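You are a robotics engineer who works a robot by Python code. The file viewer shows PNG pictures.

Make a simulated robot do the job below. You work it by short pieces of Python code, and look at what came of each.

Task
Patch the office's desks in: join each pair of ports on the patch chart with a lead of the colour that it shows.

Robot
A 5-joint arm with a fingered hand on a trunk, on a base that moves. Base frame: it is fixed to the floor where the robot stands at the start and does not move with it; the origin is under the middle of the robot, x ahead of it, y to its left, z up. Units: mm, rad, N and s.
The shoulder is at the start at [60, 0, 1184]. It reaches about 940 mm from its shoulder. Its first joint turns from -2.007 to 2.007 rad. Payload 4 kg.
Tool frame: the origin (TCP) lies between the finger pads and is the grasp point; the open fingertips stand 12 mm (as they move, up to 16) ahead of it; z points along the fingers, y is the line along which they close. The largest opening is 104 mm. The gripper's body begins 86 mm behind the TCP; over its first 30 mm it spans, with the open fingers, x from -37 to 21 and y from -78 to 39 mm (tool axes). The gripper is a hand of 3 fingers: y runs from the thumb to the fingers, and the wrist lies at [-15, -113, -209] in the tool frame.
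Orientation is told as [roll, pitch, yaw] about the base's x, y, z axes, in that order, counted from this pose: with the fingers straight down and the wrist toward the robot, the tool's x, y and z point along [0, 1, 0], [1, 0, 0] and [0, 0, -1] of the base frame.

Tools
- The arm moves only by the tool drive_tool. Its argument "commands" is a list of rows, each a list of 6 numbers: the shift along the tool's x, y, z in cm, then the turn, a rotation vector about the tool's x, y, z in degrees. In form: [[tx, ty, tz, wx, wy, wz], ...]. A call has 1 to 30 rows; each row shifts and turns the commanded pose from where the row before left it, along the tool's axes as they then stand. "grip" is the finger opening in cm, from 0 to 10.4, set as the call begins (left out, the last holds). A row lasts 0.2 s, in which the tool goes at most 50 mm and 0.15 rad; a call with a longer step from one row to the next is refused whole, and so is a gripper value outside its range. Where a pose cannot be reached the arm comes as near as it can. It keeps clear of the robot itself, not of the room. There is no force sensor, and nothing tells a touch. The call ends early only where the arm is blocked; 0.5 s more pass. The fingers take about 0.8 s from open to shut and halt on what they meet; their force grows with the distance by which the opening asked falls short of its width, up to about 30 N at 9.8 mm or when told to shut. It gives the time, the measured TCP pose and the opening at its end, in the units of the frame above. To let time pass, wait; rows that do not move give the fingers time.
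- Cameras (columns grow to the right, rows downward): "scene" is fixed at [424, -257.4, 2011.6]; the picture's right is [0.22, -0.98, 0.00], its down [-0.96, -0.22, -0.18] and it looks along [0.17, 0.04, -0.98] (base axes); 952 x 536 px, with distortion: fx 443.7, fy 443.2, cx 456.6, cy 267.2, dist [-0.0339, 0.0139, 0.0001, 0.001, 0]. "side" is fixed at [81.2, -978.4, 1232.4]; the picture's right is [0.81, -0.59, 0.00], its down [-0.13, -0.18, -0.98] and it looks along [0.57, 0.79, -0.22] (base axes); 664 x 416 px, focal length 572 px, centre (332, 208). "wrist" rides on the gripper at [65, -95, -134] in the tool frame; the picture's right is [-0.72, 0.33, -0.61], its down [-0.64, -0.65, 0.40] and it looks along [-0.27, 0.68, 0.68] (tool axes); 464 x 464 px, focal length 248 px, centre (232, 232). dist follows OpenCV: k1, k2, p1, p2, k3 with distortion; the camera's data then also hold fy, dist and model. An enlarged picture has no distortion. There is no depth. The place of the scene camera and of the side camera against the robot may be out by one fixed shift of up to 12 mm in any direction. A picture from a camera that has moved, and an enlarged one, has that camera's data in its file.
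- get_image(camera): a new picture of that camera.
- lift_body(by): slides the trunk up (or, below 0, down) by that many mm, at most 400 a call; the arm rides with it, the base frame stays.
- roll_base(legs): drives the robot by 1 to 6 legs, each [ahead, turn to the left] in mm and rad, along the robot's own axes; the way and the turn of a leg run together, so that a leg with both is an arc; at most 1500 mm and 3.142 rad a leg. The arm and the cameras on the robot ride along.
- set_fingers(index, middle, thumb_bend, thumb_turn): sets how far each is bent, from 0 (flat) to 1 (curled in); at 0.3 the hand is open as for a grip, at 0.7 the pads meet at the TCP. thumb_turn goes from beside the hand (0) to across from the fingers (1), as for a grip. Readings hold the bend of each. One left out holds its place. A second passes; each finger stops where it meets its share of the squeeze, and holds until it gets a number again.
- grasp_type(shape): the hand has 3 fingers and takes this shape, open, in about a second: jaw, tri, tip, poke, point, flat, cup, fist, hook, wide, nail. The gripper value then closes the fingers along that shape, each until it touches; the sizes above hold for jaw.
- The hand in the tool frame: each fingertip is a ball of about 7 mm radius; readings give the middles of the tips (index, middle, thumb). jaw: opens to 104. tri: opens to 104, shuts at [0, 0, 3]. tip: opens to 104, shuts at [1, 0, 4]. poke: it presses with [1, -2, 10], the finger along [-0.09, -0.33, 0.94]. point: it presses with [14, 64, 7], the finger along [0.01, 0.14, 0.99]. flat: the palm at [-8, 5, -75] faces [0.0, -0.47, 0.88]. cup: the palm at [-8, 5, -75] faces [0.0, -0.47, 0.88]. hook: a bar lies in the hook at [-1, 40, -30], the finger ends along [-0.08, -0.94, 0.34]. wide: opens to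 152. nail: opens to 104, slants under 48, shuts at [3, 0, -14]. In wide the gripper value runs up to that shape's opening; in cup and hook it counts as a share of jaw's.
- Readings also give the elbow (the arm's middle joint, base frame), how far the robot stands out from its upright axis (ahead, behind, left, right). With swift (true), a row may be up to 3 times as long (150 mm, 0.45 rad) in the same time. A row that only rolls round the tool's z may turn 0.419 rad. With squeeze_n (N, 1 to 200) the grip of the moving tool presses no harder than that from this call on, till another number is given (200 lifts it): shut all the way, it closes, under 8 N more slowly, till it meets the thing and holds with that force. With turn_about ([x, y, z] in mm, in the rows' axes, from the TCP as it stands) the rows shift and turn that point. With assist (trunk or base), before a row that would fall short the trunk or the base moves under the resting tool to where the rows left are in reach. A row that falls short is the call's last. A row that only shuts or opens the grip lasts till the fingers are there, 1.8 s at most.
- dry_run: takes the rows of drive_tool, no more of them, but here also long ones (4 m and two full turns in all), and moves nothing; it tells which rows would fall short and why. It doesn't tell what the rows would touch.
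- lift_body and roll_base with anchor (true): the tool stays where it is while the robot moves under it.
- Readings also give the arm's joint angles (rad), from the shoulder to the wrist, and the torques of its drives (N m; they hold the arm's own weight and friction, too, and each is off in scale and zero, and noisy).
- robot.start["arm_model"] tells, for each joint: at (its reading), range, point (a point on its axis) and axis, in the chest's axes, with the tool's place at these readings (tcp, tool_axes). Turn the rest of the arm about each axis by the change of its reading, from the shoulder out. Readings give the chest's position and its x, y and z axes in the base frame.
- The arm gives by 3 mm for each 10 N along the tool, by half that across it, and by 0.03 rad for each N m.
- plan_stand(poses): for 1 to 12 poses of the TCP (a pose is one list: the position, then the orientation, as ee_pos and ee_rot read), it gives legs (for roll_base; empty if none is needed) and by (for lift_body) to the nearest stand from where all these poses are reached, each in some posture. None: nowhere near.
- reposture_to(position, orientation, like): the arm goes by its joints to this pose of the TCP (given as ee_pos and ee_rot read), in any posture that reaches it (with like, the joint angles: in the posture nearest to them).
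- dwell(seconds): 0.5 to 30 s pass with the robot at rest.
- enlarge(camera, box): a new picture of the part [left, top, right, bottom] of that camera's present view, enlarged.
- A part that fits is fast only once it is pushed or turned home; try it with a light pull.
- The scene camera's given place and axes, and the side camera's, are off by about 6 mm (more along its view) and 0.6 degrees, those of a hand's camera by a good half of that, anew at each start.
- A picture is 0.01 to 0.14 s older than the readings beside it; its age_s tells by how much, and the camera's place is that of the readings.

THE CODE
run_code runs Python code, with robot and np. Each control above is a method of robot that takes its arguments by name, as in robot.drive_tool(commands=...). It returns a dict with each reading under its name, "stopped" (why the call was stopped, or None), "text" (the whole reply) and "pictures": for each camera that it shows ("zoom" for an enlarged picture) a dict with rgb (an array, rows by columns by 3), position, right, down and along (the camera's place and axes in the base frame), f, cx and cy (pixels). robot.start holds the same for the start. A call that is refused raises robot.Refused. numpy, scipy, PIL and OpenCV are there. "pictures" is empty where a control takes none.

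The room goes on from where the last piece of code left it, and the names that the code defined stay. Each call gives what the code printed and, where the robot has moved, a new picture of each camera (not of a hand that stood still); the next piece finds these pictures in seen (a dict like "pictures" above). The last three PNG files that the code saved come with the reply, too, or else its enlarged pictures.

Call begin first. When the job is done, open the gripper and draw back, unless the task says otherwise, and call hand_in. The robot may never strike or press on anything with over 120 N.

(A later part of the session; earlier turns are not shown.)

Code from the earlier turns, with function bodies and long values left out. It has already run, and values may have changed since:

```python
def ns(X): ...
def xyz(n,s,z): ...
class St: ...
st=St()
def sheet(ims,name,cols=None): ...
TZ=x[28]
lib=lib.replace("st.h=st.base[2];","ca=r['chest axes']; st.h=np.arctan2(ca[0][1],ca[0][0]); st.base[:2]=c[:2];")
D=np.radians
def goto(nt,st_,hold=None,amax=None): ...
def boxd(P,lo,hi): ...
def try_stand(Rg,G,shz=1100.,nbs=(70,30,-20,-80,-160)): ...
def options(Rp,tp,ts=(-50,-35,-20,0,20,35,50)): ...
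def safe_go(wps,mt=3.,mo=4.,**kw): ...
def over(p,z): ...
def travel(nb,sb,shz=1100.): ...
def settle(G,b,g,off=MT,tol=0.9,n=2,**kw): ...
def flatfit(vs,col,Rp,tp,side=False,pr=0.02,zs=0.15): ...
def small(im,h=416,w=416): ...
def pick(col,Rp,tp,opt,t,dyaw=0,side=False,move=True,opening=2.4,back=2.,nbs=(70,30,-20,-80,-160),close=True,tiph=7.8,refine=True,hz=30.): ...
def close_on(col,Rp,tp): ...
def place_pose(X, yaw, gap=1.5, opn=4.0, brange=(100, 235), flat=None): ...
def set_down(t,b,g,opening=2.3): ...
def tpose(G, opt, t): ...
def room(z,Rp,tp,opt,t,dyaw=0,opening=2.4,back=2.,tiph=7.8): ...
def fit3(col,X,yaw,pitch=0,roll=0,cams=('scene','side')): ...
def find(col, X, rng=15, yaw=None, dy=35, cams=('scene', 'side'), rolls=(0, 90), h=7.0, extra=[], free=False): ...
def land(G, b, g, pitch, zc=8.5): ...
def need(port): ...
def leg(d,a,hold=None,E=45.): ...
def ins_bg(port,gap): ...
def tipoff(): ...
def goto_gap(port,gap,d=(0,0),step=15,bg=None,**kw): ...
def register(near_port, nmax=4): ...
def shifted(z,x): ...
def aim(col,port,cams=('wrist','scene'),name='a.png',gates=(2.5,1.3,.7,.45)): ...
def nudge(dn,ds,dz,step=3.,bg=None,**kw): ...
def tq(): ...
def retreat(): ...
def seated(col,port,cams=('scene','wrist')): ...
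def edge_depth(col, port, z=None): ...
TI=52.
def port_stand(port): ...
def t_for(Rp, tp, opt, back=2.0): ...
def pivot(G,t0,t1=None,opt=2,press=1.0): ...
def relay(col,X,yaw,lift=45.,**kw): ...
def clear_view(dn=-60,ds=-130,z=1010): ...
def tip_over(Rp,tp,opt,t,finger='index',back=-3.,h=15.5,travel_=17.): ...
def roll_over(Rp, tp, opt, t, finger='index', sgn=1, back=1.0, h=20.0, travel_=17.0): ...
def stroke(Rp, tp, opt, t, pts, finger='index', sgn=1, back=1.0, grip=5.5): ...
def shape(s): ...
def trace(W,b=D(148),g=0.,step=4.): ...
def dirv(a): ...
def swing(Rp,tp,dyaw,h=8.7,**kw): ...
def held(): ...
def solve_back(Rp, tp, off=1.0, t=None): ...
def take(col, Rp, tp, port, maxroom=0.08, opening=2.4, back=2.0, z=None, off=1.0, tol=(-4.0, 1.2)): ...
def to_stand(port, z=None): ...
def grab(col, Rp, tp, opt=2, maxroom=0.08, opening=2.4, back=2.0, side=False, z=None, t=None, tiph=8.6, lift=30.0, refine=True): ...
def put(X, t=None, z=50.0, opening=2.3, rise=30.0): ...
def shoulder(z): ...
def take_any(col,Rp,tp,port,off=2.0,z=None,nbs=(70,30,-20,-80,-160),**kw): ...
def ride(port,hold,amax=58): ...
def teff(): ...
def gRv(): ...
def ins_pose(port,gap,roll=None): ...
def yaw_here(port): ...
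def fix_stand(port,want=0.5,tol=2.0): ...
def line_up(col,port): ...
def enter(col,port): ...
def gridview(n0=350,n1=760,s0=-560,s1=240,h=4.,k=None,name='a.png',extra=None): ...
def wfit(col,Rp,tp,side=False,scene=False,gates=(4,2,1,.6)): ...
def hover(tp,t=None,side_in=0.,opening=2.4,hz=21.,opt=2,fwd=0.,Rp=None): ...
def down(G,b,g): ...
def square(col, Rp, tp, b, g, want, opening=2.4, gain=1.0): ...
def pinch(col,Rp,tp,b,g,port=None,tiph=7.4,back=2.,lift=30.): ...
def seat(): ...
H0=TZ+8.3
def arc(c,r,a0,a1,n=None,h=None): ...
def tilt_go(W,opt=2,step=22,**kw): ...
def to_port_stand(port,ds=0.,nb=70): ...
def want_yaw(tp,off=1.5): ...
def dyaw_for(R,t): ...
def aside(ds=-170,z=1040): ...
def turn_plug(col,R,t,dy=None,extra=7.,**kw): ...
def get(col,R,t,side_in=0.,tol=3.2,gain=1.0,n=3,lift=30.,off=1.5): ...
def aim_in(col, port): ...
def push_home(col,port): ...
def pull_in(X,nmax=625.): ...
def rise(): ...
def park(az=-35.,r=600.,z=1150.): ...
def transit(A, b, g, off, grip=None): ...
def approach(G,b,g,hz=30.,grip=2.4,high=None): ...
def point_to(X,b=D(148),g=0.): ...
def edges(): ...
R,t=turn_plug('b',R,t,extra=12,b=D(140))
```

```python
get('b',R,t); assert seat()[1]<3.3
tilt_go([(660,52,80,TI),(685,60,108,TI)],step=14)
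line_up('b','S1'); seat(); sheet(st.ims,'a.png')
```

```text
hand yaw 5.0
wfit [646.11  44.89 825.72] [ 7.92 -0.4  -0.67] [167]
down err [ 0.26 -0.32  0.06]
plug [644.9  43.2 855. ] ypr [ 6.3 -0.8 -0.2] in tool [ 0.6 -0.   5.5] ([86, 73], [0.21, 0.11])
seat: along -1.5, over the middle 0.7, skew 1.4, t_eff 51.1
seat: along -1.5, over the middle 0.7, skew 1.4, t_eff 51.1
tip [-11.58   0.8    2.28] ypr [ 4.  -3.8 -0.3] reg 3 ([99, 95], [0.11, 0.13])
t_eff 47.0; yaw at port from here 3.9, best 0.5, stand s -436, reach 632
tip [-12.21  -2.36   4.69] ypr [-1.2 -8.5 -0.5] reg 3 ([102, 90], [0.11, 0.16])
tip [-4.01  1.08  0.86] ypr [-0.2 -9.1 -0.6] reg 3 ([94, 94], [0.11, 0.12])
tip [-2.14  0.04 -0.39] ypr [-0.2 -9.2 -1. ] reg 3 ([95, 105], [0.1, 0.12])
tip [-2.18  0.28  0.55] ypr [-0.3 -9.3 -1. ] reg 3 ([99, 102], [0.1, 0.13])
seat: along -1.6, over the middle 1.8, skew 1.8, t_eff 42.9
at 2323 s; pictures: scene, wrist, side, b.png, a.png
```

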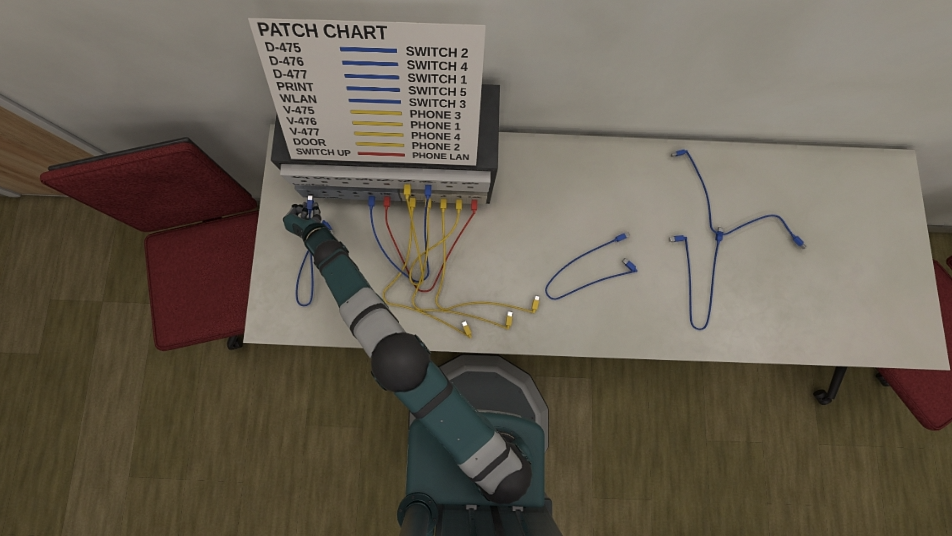

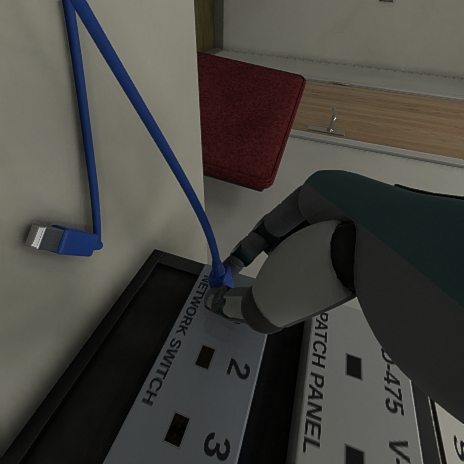

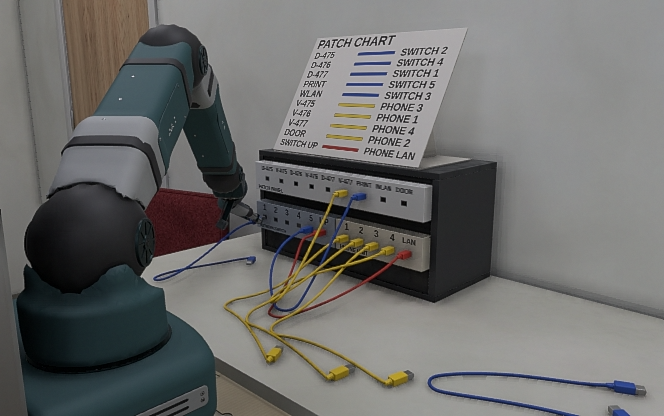

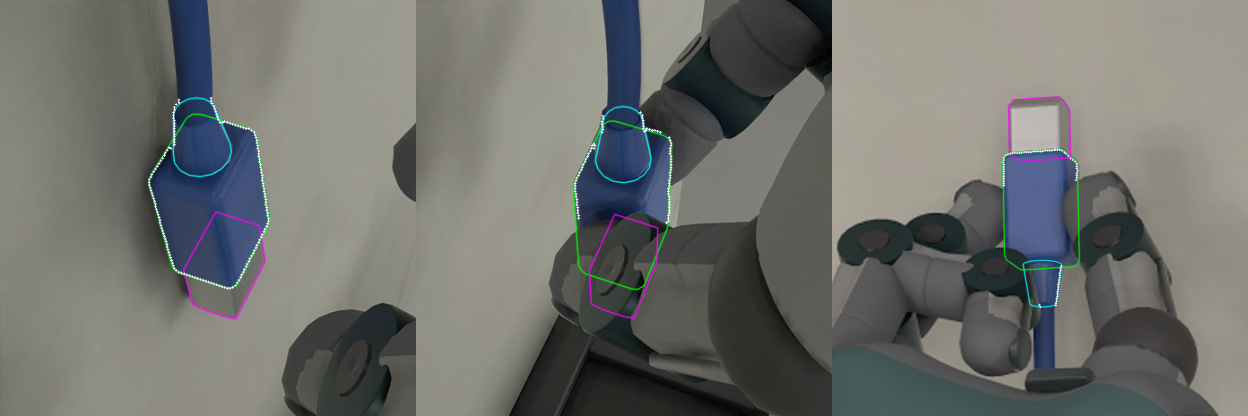

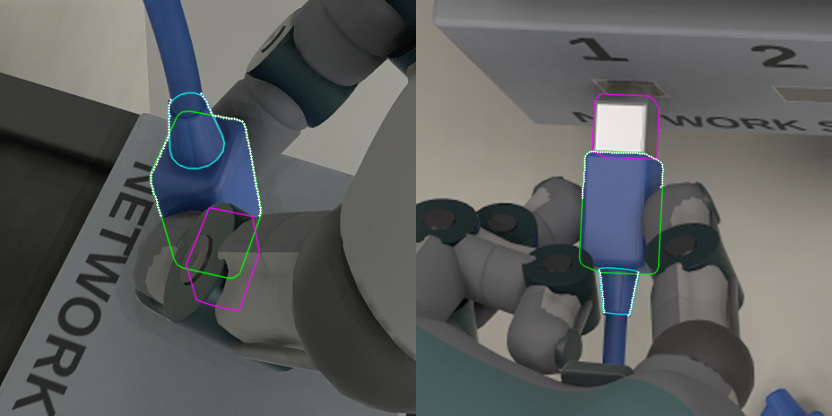

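```python
enter('b','S1'); push_home('b','S1')
park(0,z=1150); o=gridview(330,850,-300,240,name='b.png')
```

```text
tip [ 2.42 -0.2   0.35] ypr [-0.3 -8.5 -0.3] reg 3 ([99, 94], [0.11, 0.13])
tip [ 3.78 -0.25  0.21] ypr [-0.9 -0.3 -0.5] reg 3 ([95, 88], [0.12, 0.14])
 J1 1.7
tip [ 5.93 -0.03  0.41] ypr [ 0.8 -2.6 -2.2] reg 3 ([90, 100], [0.14, 0.12])
 J1 2.5 edge -7.8
tip [ 9.33 -0.19  0.37] ypr [-1.8 -0.2  2.3] reg 3 ([94, 74], [0.12, 0.13])
 J1 6.2 edge -4.0
tip [13.4  -0.28  0.35] ypr [-2.  -0.3  3. ] reg 3 ([93, 70], [0.13, 0.14])
 J1 8.3 edge 0.1
 pull J1 -0.7 edge 0.2
S1 edge after release 0.2
at 2342 s; pictures: scene, wrist, side, a.png, b.png
```

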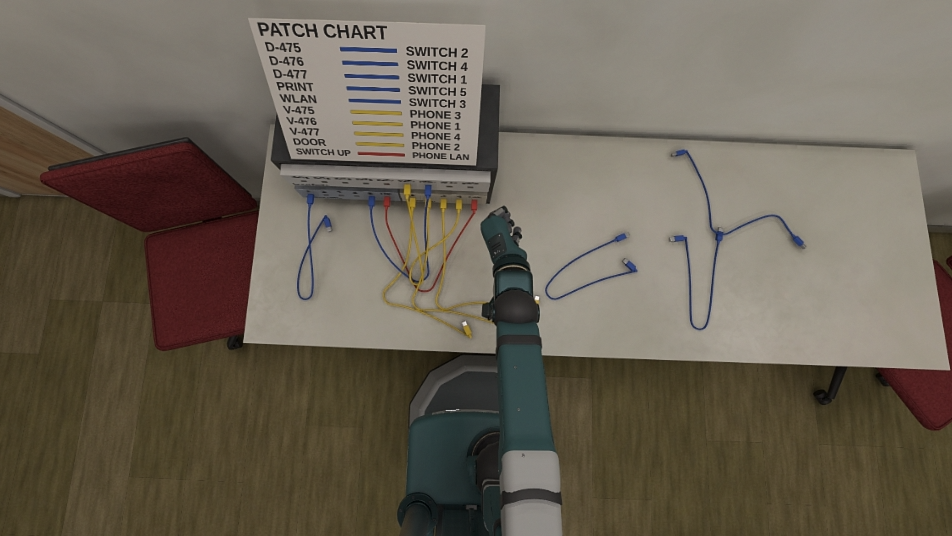

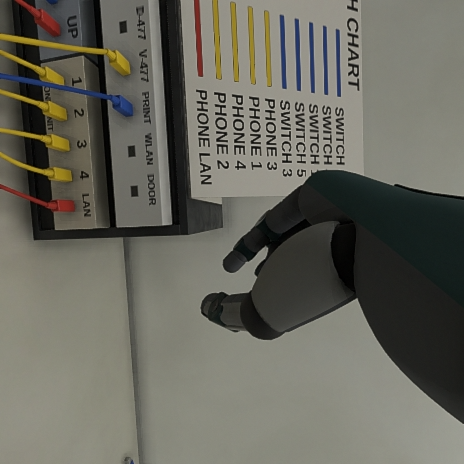

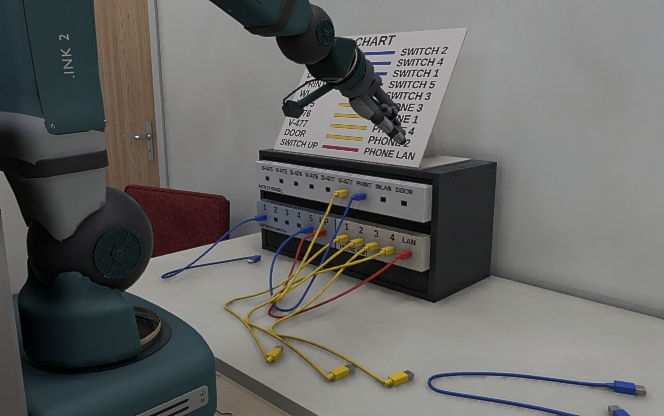

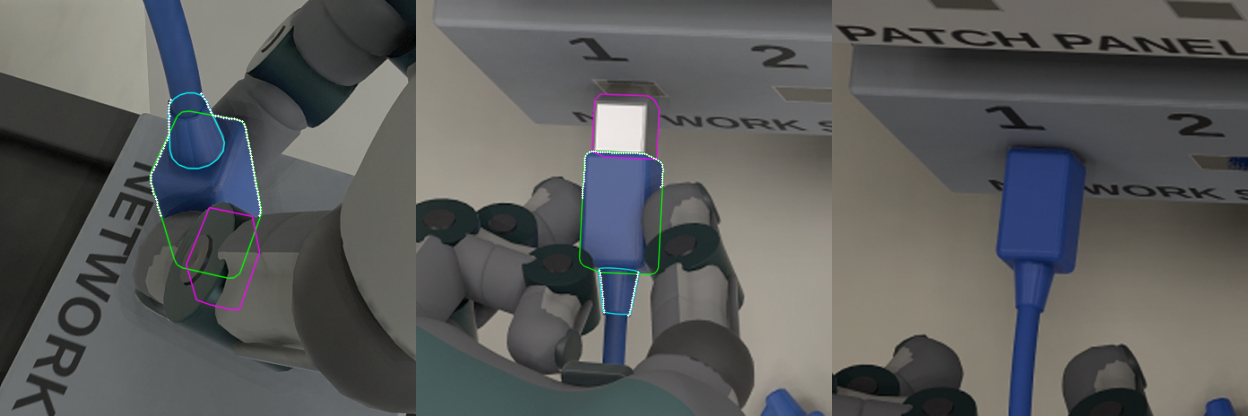

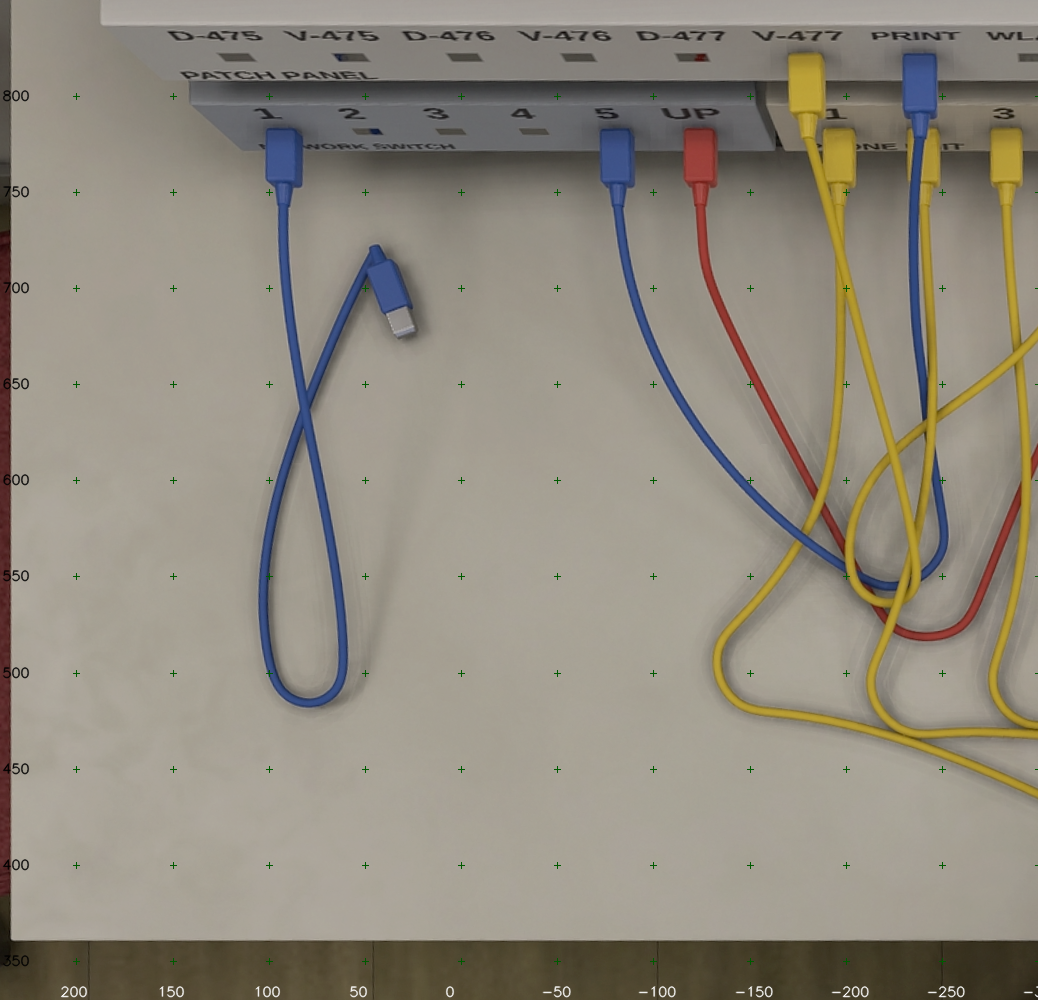

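```python
R,t=find('b',xyz(700,37,TZ+8),rng=10,yaw=-160,dy=15,cams=('scene','side'),rolls=(0,90),free=True); sheet(st.fims,'b.png')
hp=TZ+17.2; X0=over(t,hp)
trace([X0,xyz(668,-8,hp),xyz(598,-72,hp)],b=D(144),step=5)
park(0,z=1150); o=gridview(330,850,-300,240,name='a.png')
```

```text
found b [699.71  36.9  825.74] ypr [-159.45    0.32    0.77] det 0.90 n [102, 121] score 188
down err [1.62 1.07 0.65]
at 2366 s; pictures: scene, wrist, side, b.png, a.png
```

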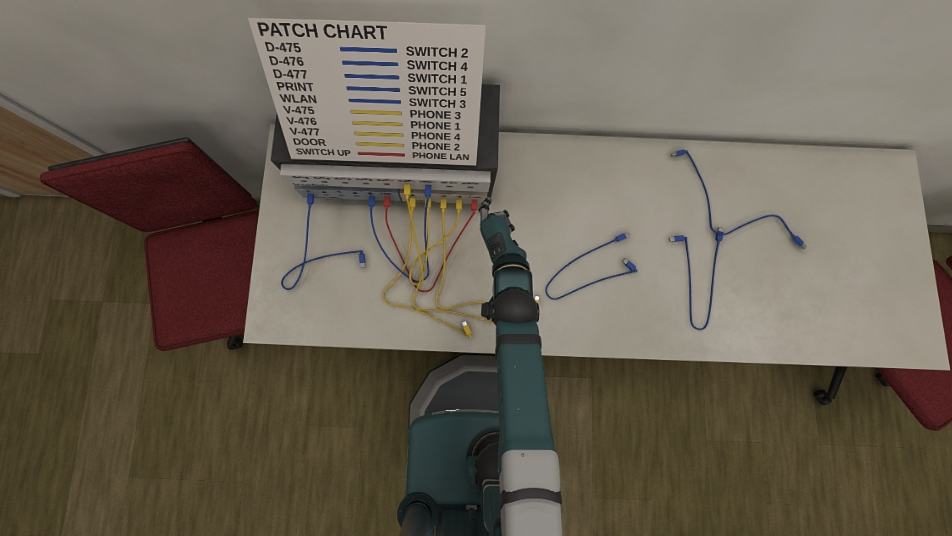

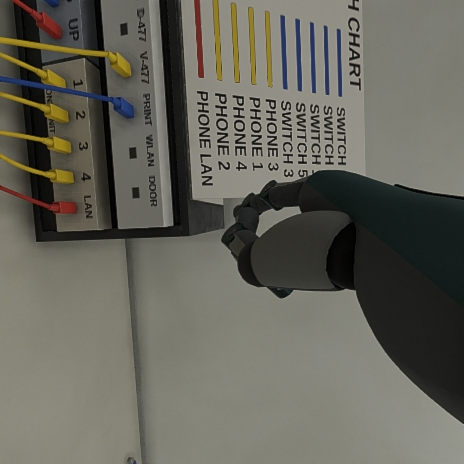

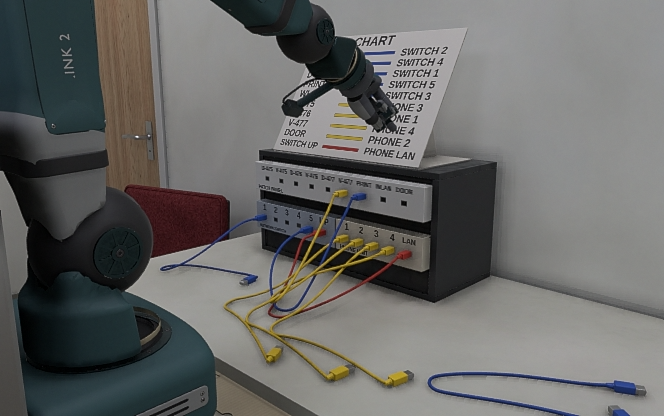

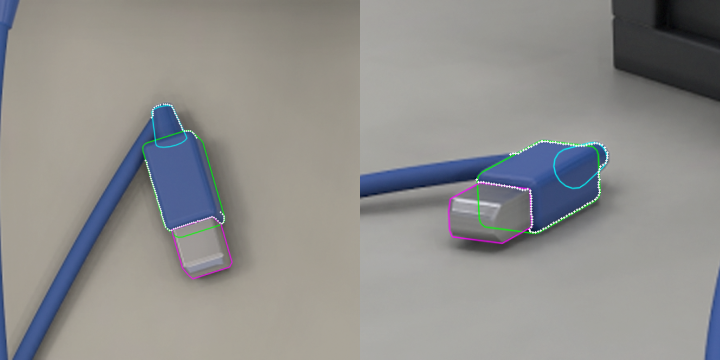

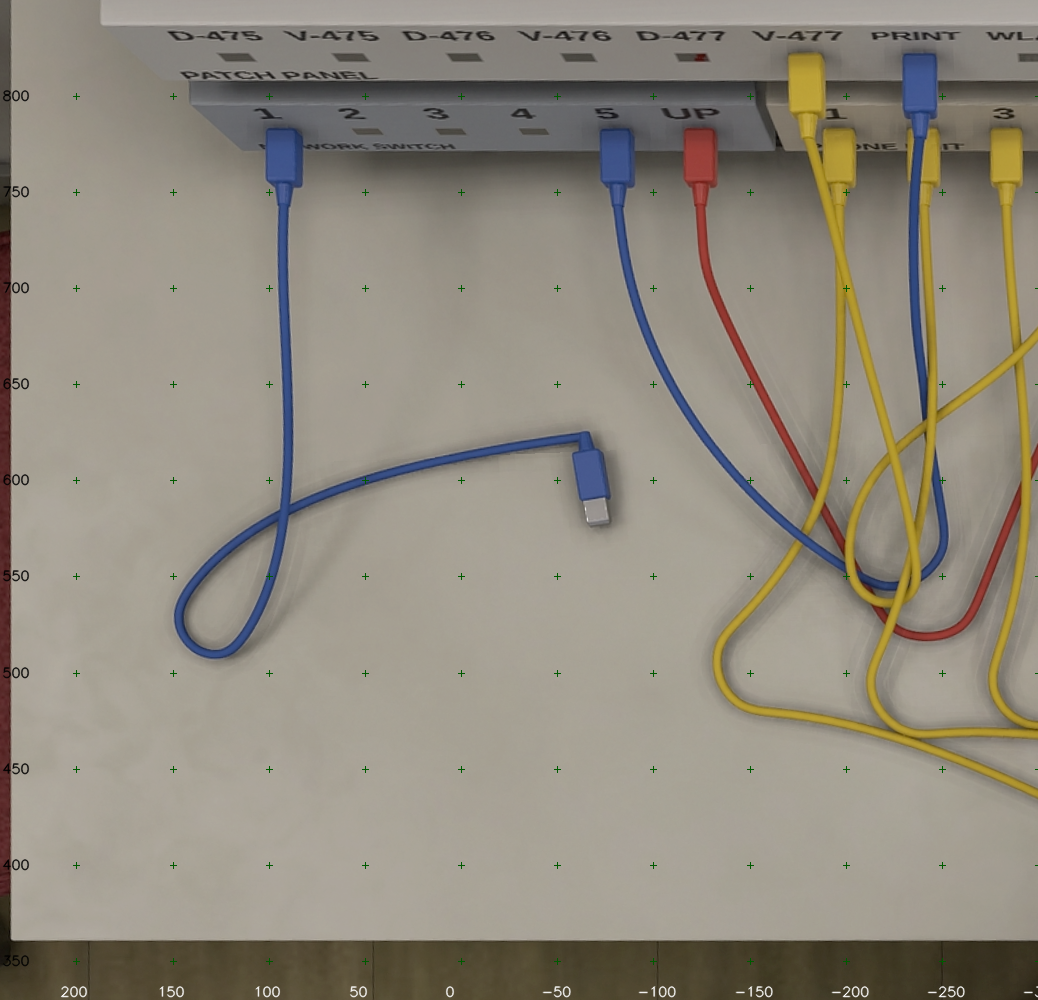

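```python
R,t=find('b',xyz(603,-68,TZ+6),rng=10,yaw=-170,dy=15,cams=('scene','side'),rolls=(0,90))
trace([over(t,hp),xyz(556,-80,hp)],b=D(146),step=5)
to_port_stand('D477'); shoulder(1080); park(5,z=1120)
R,t=find('b',xyz(556,-80,TZ+6),rng=15,yaw=-170,dy=30,cams=('scene',),rolls=(0,))
dy,J=dyaw_for(R,t); dy=dy%360; print(ns(J),dy)
R,t=turn_plug('b',R,t,dy=dy,extra=12,b=D(138)); print(want_yaw(t)); o=gridview(330,850,-300,240,name='a.png')
```

```text
found b [602.58 -67.42 825.86] ypr [-171.17    2.62   -7.97] det 0.91 n [155, 124] score 189
down err [-0.18  0.74  0.76]
base [  70.91 -715.11    0.02]
found b [557.59 -81.07 825.91] ypr [-172.93    5.7    -8.94] det 0.93 n [154] score 123
[580.3  -78.25 828.19] 186.34997366930241
swing by 186
down err [-1.1   1.02  2.12]
found b [616.27 -67.27 825.91] ypr [15.14  0.06 -0.08] det 0.12 n [27] score 17
12.85368006755771
at 2424 s; pictures: scene, wrist, side, a.png
```

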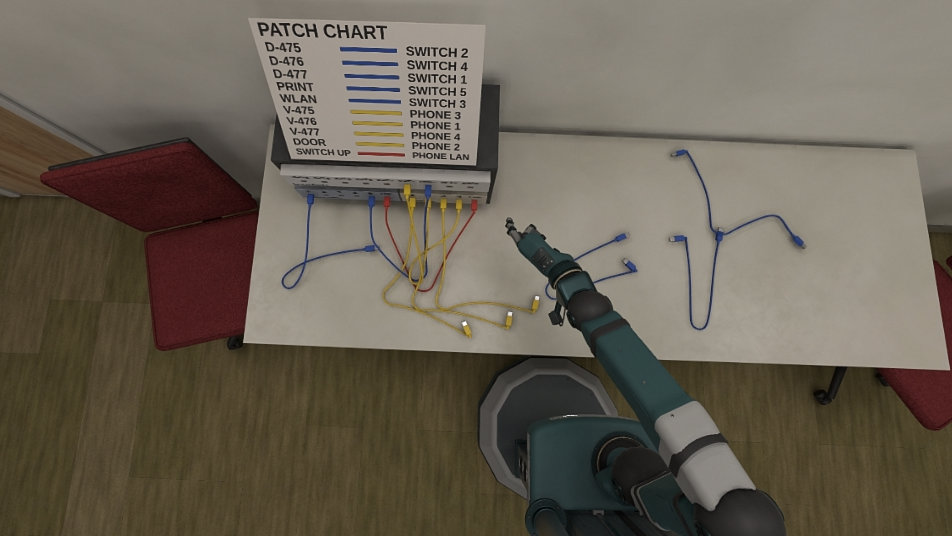

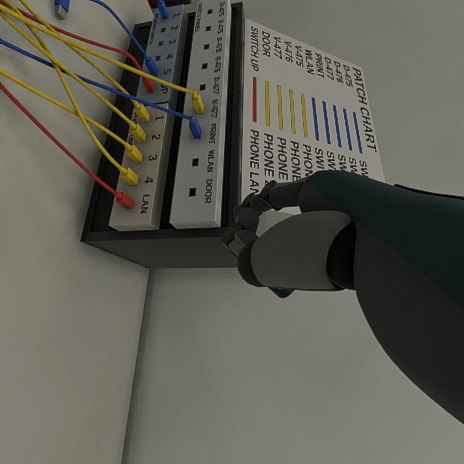

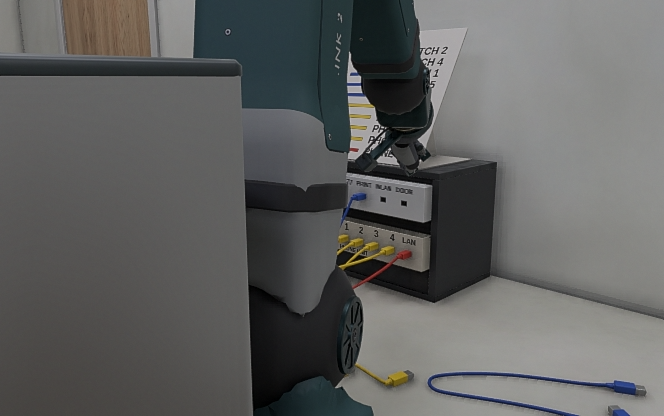

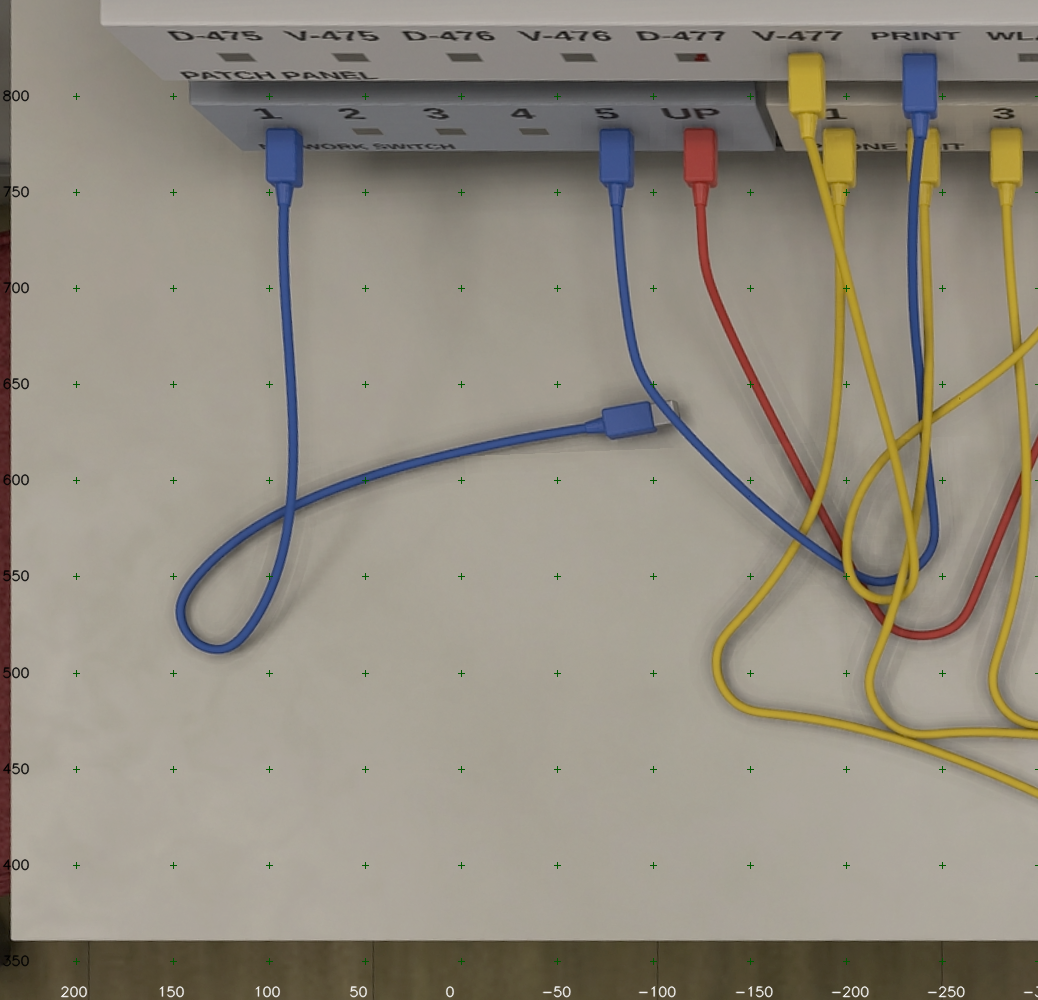

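```python
edges(); park(0,z=1120); goto(40,-280); shoulder(1180); park(-25,z=1120)
R,t=find('b',xyz(631,-86,TZ+6),rng=10,yaw=-83,dy=15,cams=('scene','side'),rolls=(0,90))
trace([over(t-3*R[:,0],hp),xyz(570,-85,hp),xyz(500,-70,hp),xyz(455,-45,hp)],step=5)
park(-25,z=1120); o=gridview(330,850,-300,240,name='a.png')
```

```text
{'V477': 0.1, 'PRINT': -0.0, 'S1': 0.2, 'S5': -0.0, 'UP': 0.1, 'P1': 0.1, 'P2': -12.5, 'P3': 0.2, 'P4': -0.0, 'LAN': 0.1}
found b [631.17 -87.71 825.94] ypr [-80.03  -0.9    0.54] det 0.84 n [161, 125] score 258
down err [-1.4  -2.12  0.78]
Traceback (most recent call last):
  File "code170", line 4, in <module>
    park(-25,z=1120); o=gridview(330,850,-300,240,name='a.png')
    ~~~~^^^^^^^^^^^^
RuntimeError: out of reach at [407.17 -88.89 939.91] q=[-0.49  0.31  0.    2.57  0.   -0.29 -0.01] D=268
at 2462 s; pictures: scene, wrist, side, 2895_zoom.png, 2896_zoom.png, 2897_zoom.png
```

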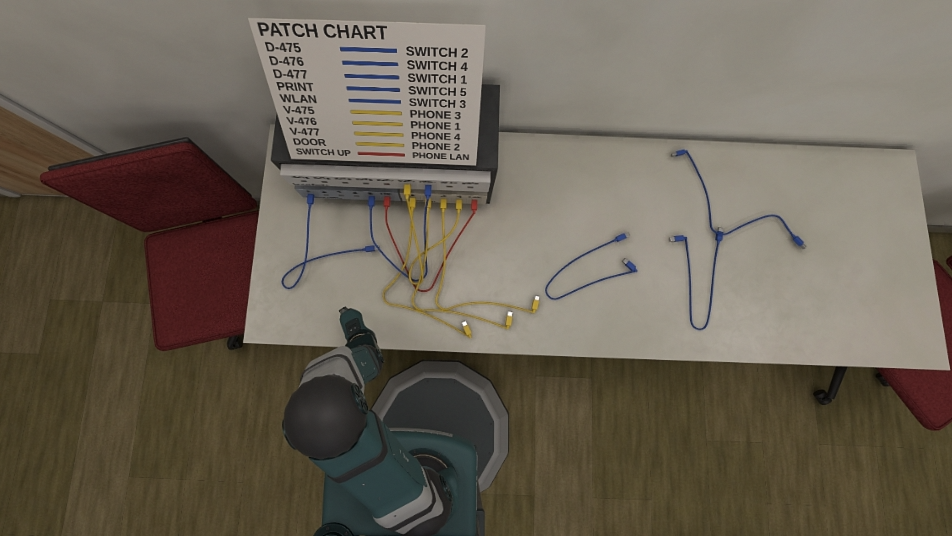

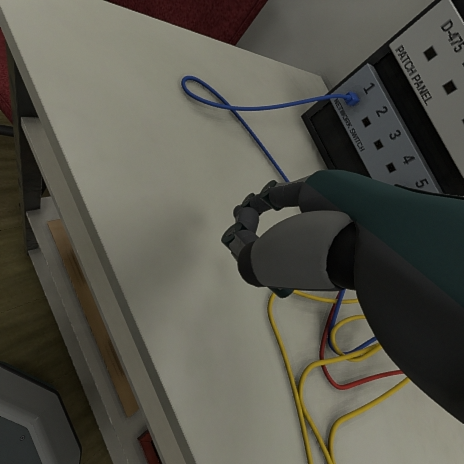

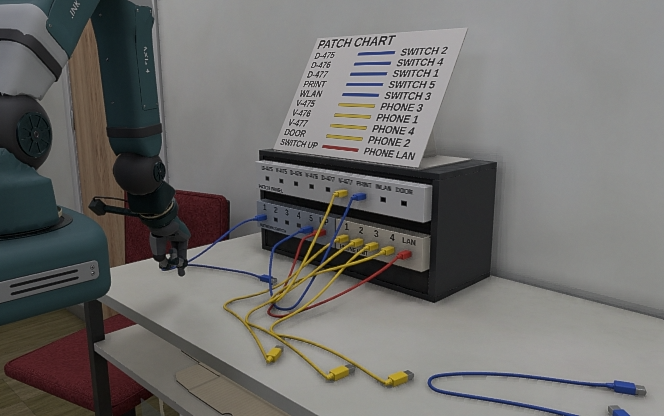

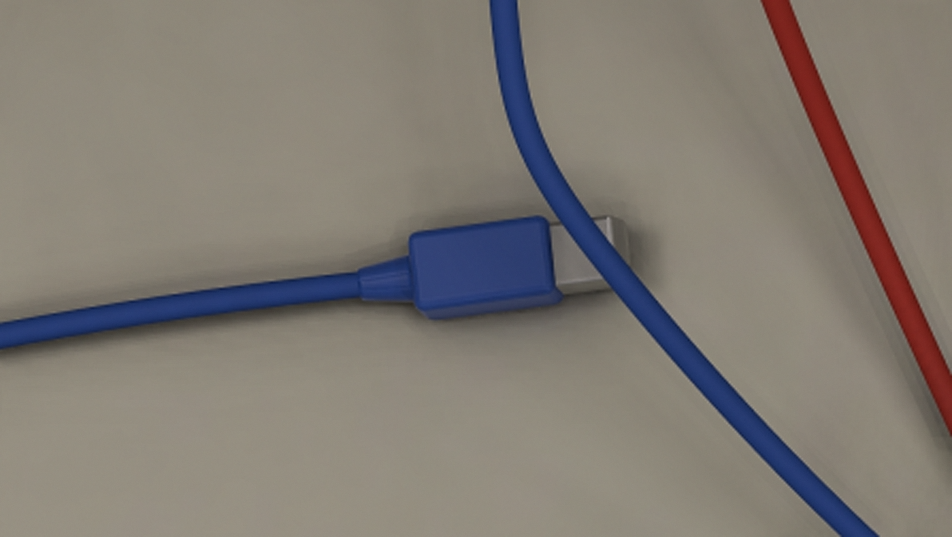

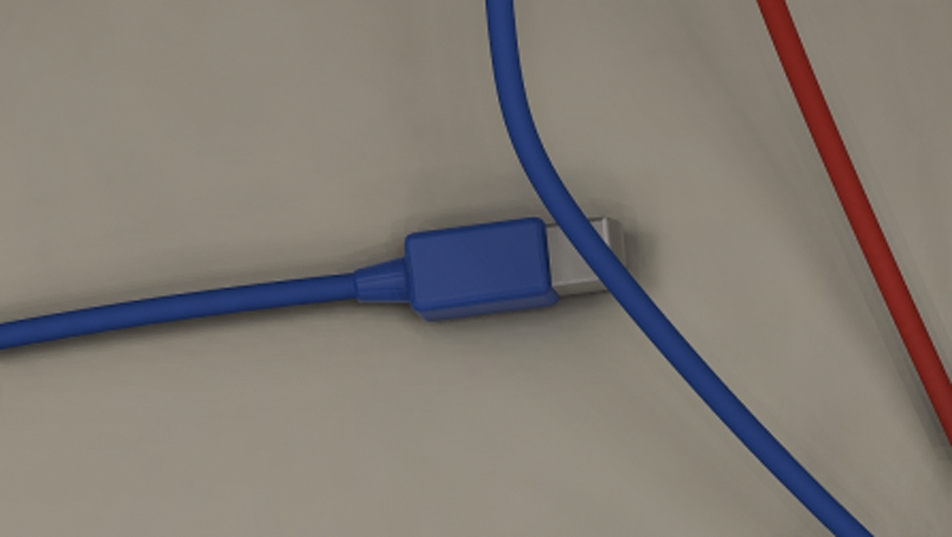

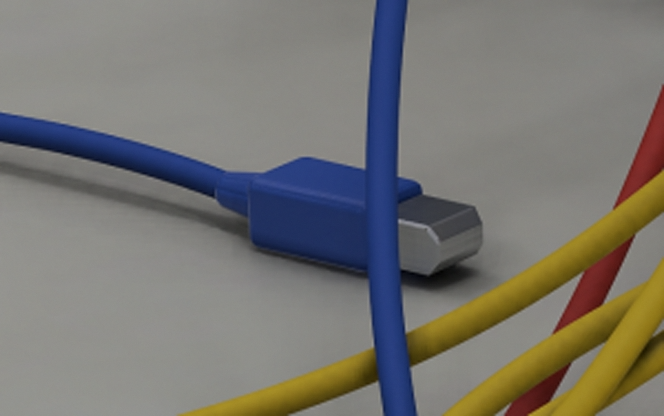

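```python
import re
LIBS=[lib]+[globals()['lib%d'%i] for i in range(2,24)]
def getsrc(name):
    out=None
    for L in LIBS:
        if not isinstance(L,str): continue
        m=list(re.finditer(r'^def '+name+r'\(.*?(?=^\S|\Z)',L,flags=re.S|re.M))
        if m:
            st_=m[-1].start()
            lines=L[st_:].split('\n'); o=[lines[0]]
            for l in lines[1:]:
                if l and not l[0].isspace(): break
                o.append(l)
            out='\n'.join(o).rstrip()
    return out
def show(*names):
    for n in names: print(getsrc(n) or (n+' ??'))
show('rise','transit','park','trace','point_to','shape','aside','turn_plug','swing','get','to_port_stand','want_yaw','dyaw_for')
```

```text
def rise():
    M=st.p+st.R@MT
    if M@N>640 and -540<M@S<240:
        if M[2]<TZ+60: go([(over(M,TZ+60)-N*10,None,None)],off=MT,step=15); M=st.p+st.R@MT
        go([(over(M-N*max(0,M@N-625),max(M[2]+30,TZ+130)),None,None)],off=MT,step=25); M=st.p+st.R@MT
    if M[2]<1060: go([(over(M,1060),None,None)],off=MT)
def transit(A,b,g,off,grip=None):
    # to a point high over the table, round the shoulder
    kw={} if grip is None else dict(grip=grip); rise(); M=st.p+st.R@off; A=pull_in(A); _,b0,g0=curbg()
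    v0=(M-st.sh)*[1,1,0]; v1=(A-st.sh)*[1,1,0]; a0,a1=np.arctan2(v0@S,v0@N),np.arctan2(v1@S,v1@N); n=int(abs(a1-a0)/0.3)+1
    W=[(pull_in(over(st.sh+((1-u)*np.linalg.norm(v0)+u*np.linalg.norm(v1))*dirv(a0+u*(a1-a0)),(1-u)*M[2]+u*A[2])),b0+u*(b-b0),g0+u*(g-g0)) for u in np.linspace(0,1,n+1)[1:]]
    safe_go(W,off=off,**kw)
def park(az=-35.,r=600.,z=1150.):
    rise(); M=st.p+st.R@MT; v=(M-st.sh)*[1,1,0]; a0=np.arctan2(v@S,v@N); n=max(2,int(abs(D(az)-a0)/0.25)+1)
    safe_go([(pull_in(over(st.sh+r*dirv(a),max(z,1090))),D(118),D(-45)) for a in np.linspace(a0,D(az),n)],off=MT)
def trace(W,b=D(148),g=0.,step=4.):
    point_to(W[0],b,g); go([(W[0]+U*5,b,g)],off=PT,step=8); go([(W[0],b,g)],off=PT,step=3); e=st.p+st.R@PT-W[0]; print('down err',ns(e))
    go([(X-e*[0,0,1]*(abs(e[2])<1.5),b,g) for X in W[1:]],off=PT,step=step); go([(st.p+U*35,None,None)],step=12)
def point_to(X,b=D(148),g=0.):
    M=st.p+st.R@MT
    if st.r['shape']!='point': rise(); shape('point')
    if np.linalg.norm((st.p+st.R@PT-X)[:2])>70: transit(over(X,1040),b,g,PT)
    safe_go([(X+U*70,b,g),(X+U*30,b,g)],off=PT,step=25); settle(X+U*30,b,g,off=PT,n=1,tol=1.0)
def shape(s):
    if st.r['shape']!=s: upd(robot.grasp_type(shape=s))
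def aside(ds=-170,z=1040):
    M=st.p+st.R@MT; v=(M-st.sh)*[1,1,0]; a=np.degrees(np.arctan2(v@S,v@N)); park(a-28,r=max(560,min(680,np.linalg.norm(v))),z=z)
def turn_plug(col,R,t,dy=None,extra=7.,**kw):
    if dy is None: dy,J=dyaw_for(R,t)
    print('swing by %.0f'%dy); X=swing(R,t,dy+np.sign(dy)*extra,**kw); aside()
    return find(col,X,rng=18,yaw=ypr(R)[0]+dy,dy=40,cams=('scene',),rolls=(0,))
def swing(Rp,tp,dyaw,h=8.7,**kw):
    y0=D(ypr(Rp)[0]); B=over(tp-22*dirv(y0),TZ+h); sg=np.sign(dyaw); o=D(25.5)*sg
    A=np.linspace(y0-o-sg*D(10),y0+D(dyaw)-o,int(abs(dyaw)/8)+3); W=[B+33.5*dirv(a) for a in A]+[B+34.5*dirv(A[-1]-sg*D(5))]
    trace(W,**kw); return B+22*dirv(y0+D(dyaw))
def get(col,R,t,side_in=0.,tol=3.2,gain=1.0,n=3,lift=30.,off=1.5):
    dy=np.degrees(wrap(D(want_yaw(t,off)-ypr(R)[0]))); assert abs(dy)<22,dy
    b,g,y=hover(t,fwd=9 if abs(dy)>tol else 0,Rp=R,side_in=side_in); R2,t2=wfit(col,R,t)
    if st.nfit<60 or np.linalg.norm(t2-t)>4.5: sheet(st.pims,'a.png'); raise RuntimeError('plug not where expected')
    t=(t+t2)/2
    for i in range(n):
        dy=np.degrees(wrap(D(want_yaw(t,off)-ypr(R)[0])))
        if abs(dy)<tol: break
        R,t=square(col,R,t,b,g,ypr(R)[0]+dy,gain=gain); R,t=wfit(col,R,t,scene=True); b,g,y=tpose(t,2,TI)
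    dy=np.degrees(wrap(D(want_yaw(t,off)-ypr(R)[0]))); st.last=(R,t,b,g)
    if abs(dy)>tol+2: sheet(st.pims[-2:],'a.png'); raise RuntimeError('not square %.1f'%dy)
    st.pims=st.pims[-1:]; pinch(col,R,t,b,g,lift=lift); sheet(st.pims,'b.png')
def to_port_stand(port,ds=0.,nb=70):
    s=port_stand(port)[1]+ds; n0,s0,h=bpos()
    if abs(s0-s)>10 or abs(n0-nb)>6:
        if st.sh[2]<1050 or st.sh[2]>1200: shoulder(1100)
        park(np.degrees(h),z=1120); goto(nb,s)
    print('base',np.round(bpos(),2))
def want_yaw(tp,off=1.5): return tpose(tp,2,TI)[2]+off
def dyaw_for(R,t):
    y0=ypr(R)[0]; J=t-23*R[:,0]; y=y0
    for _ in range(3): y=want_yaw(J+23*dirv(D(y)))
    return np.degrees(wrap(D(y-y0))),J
at 2462 s; pictures: none, as the robot has not moved
```

```python
show('hover','down','square','pinch','seat','tilt_go','wfit','gRv','teff','yaw_here')
```

```text
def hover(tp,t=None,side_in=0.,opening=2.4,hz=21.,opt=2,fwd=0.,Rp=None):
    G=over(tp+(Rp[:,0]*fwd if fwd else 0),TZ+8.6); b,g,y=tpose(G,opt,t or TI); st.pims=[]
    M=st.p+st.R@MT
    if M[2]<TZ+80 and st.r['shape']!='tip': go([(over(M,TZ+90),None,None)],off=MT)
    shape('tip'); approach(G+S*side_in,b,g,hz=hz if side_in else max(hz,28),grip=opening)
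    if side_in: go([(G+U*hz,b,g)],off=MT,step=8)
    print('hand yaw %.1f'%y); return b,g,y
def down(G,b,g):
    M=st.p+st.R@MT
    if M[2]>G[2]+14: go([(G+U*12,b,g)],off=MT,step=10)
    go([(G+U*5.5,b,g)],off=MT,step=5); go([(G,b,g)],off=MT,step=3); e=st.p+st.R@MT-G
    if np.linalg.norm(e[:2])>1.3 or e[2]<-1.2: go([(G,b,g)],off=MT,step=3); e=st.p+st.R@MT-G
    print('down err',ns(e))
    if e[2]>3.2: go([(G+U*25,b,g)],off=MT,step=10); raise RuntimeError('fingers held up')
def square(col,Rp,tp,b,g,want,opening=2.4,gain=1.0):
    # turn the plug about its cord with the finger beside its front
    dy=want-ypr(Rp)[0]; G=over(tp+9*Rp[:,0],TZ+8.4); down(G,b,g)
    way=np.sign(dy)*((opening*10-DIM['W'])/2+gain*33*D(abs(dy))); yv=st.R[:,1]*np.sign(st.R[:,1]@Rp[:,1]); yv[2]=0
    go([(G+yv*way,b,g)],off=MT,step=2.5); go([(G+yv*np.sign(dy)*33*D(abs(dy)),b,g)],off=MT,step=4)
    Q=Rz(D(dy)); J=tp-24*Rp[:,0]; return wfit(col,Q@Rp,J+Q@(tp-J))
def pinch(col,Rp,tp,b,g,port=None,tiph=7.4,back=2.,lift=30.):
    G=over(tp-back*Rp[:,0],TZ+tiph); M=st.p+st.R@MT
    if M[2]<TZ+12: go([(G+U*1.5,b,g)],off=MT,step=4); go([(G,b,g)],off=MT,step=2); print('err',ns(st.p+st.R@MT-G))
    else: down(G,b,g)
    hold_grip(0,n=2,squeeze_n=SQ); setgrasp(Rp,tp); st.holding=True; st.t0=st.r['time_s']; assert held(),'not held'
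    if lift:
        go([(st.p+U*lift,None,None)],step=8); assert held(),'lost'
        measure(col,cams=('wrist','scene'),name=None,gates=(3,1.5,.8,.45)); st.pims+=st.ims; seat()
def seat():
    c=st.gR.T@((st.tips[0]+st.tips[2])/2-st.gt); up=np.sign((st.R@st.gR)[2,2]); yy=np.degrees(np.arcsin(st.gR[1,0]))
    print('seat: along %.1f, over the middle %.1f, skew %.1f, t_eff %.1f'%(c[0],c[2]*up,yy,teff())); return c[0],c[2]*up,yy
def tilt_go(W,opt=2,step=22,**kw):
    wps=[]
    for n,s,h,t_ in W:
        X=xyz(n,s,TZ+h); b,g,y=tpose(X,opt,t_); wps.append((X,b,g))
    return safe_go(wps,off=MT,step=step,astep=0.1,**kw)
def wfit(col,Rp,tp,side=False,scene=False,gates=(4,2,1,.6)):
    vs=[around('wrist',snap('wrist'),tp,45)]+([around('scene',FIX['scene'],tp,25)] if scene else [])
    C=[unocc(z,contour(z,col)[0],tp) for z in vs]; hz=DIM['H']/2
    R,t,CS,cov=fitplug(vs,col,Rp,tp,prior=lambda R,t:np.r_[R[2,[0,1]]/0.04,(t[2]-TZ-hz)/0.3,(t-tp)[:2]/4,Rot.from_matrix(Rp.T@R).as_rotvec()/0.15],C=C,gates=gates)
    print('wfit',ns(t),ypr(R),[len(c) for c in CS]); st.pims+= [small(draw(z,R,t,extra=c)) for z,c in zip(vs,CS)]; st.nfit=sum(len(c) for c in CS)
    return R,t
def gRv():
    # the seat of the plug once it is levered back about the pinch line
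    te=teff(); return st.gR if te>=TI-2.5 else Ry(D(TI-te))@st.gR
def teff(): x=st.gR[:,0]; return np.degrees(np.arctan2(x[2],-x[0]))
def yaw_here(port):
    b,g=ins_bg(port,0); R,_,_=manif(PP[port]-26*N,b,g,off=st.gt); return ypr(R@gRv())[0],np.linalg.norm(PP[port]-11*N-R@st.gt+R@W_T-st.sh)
at 2462 s; pictures: none, as the robot has not moved
```

```python
show('line_up','enter','push_home','edges','edge_depth','aim_in','pull_in','retreat')
```

```text
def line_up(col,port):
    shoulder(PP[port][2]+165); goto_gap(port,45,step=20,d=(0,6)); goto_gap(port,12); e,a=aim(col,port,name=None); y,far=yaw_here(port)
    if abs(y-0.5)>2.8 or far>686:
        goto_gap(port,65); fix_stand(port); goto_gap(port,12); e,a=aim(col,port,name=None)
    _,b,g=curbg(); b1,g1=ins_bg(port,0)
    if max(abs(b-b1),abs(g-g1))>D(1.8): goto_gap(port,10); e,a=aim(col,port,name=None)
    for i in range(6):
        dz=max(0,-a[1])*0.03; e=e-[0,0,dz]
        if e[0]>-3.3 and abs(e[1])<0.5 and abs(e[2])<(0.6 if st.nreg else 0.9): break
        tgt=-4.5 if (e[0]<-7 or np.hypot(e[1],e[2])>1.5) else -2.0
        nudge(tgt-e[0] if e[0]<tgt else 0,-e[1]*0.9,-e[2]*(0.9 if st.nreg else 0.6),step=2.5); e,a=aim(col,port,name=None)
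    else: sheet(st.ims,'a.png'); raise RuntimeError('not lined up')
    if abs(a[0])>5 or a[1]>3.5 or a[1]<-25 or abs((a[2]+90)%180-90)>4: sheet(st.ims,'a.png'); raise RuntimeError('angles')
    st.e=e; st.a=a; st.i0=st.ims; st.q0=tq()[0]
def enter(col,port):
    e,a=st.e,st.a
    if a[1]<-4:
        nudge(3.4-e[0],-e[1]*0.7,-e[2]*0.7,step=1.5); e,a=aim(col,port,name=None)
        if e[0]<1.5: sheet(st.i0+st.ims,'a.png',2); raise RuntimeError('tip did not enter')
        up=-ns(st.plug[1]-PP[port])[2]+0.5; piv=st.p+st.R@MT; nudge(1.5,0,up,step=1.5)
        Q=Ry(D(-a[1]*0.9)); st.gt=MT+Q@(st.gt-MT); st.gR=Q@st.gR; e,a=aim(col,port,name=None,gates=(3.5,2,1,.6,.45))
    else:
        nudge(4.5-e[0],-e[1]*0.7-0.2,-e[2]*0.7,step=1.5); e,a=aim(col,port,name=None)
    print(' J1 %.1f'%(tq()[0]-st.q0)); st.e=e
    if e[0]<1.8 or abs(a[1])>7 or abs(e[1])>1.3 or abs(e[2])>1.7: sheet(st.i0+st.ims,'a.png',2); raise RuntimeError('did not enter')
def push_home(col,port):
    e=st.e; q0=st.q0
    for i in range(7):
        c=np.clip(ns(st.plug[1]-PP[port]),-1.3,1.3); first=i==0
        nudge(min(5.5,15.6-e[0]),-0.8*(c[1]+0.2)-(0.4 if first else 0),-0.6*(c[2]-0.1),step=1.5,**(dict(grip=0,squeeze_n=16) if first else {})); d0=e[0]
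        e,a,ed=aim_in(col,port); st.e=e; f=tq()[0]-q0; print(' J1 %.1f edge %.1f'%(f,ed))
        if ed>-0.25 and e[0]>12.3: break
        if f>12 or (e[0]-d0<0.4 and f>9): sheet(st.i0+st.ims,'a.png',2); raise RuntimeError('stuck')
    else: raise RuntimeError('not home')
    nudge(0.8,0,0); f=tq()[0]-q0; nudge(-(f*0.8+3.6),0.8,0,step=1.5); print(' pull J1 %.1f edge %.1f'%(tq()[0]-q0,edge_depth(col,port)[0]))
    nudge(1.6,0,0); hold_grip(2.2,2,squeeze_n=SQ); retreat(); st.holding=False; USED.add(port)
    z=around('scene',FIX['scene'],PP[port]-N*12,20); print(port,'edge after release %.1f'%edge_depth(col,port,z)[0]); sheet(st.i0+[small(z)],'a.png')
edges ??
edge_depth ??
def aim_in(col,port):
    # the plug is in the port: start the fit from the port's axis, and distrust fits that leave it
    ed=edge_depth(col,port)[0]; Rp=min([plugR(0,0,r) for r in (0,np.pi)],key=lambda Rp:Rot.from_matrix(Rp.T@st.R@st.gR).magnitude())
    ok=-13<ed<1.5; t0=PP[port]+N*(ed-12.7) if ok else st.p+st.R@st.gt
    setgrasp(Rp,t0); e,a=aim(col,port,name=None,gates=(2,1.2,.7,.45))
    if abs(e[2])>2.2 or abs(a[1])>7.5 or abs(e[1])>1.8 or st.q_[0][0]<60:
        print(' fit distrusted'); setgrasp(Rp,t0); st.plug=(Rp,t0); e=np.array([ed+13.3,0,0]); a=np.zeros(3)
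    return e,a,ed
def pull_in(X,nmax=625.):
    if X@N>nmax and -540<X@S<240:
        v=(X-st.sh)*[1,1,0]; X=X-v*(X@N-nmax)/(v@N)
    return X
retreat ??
at 2462 s; pictures: none, as the robot has not moved
```

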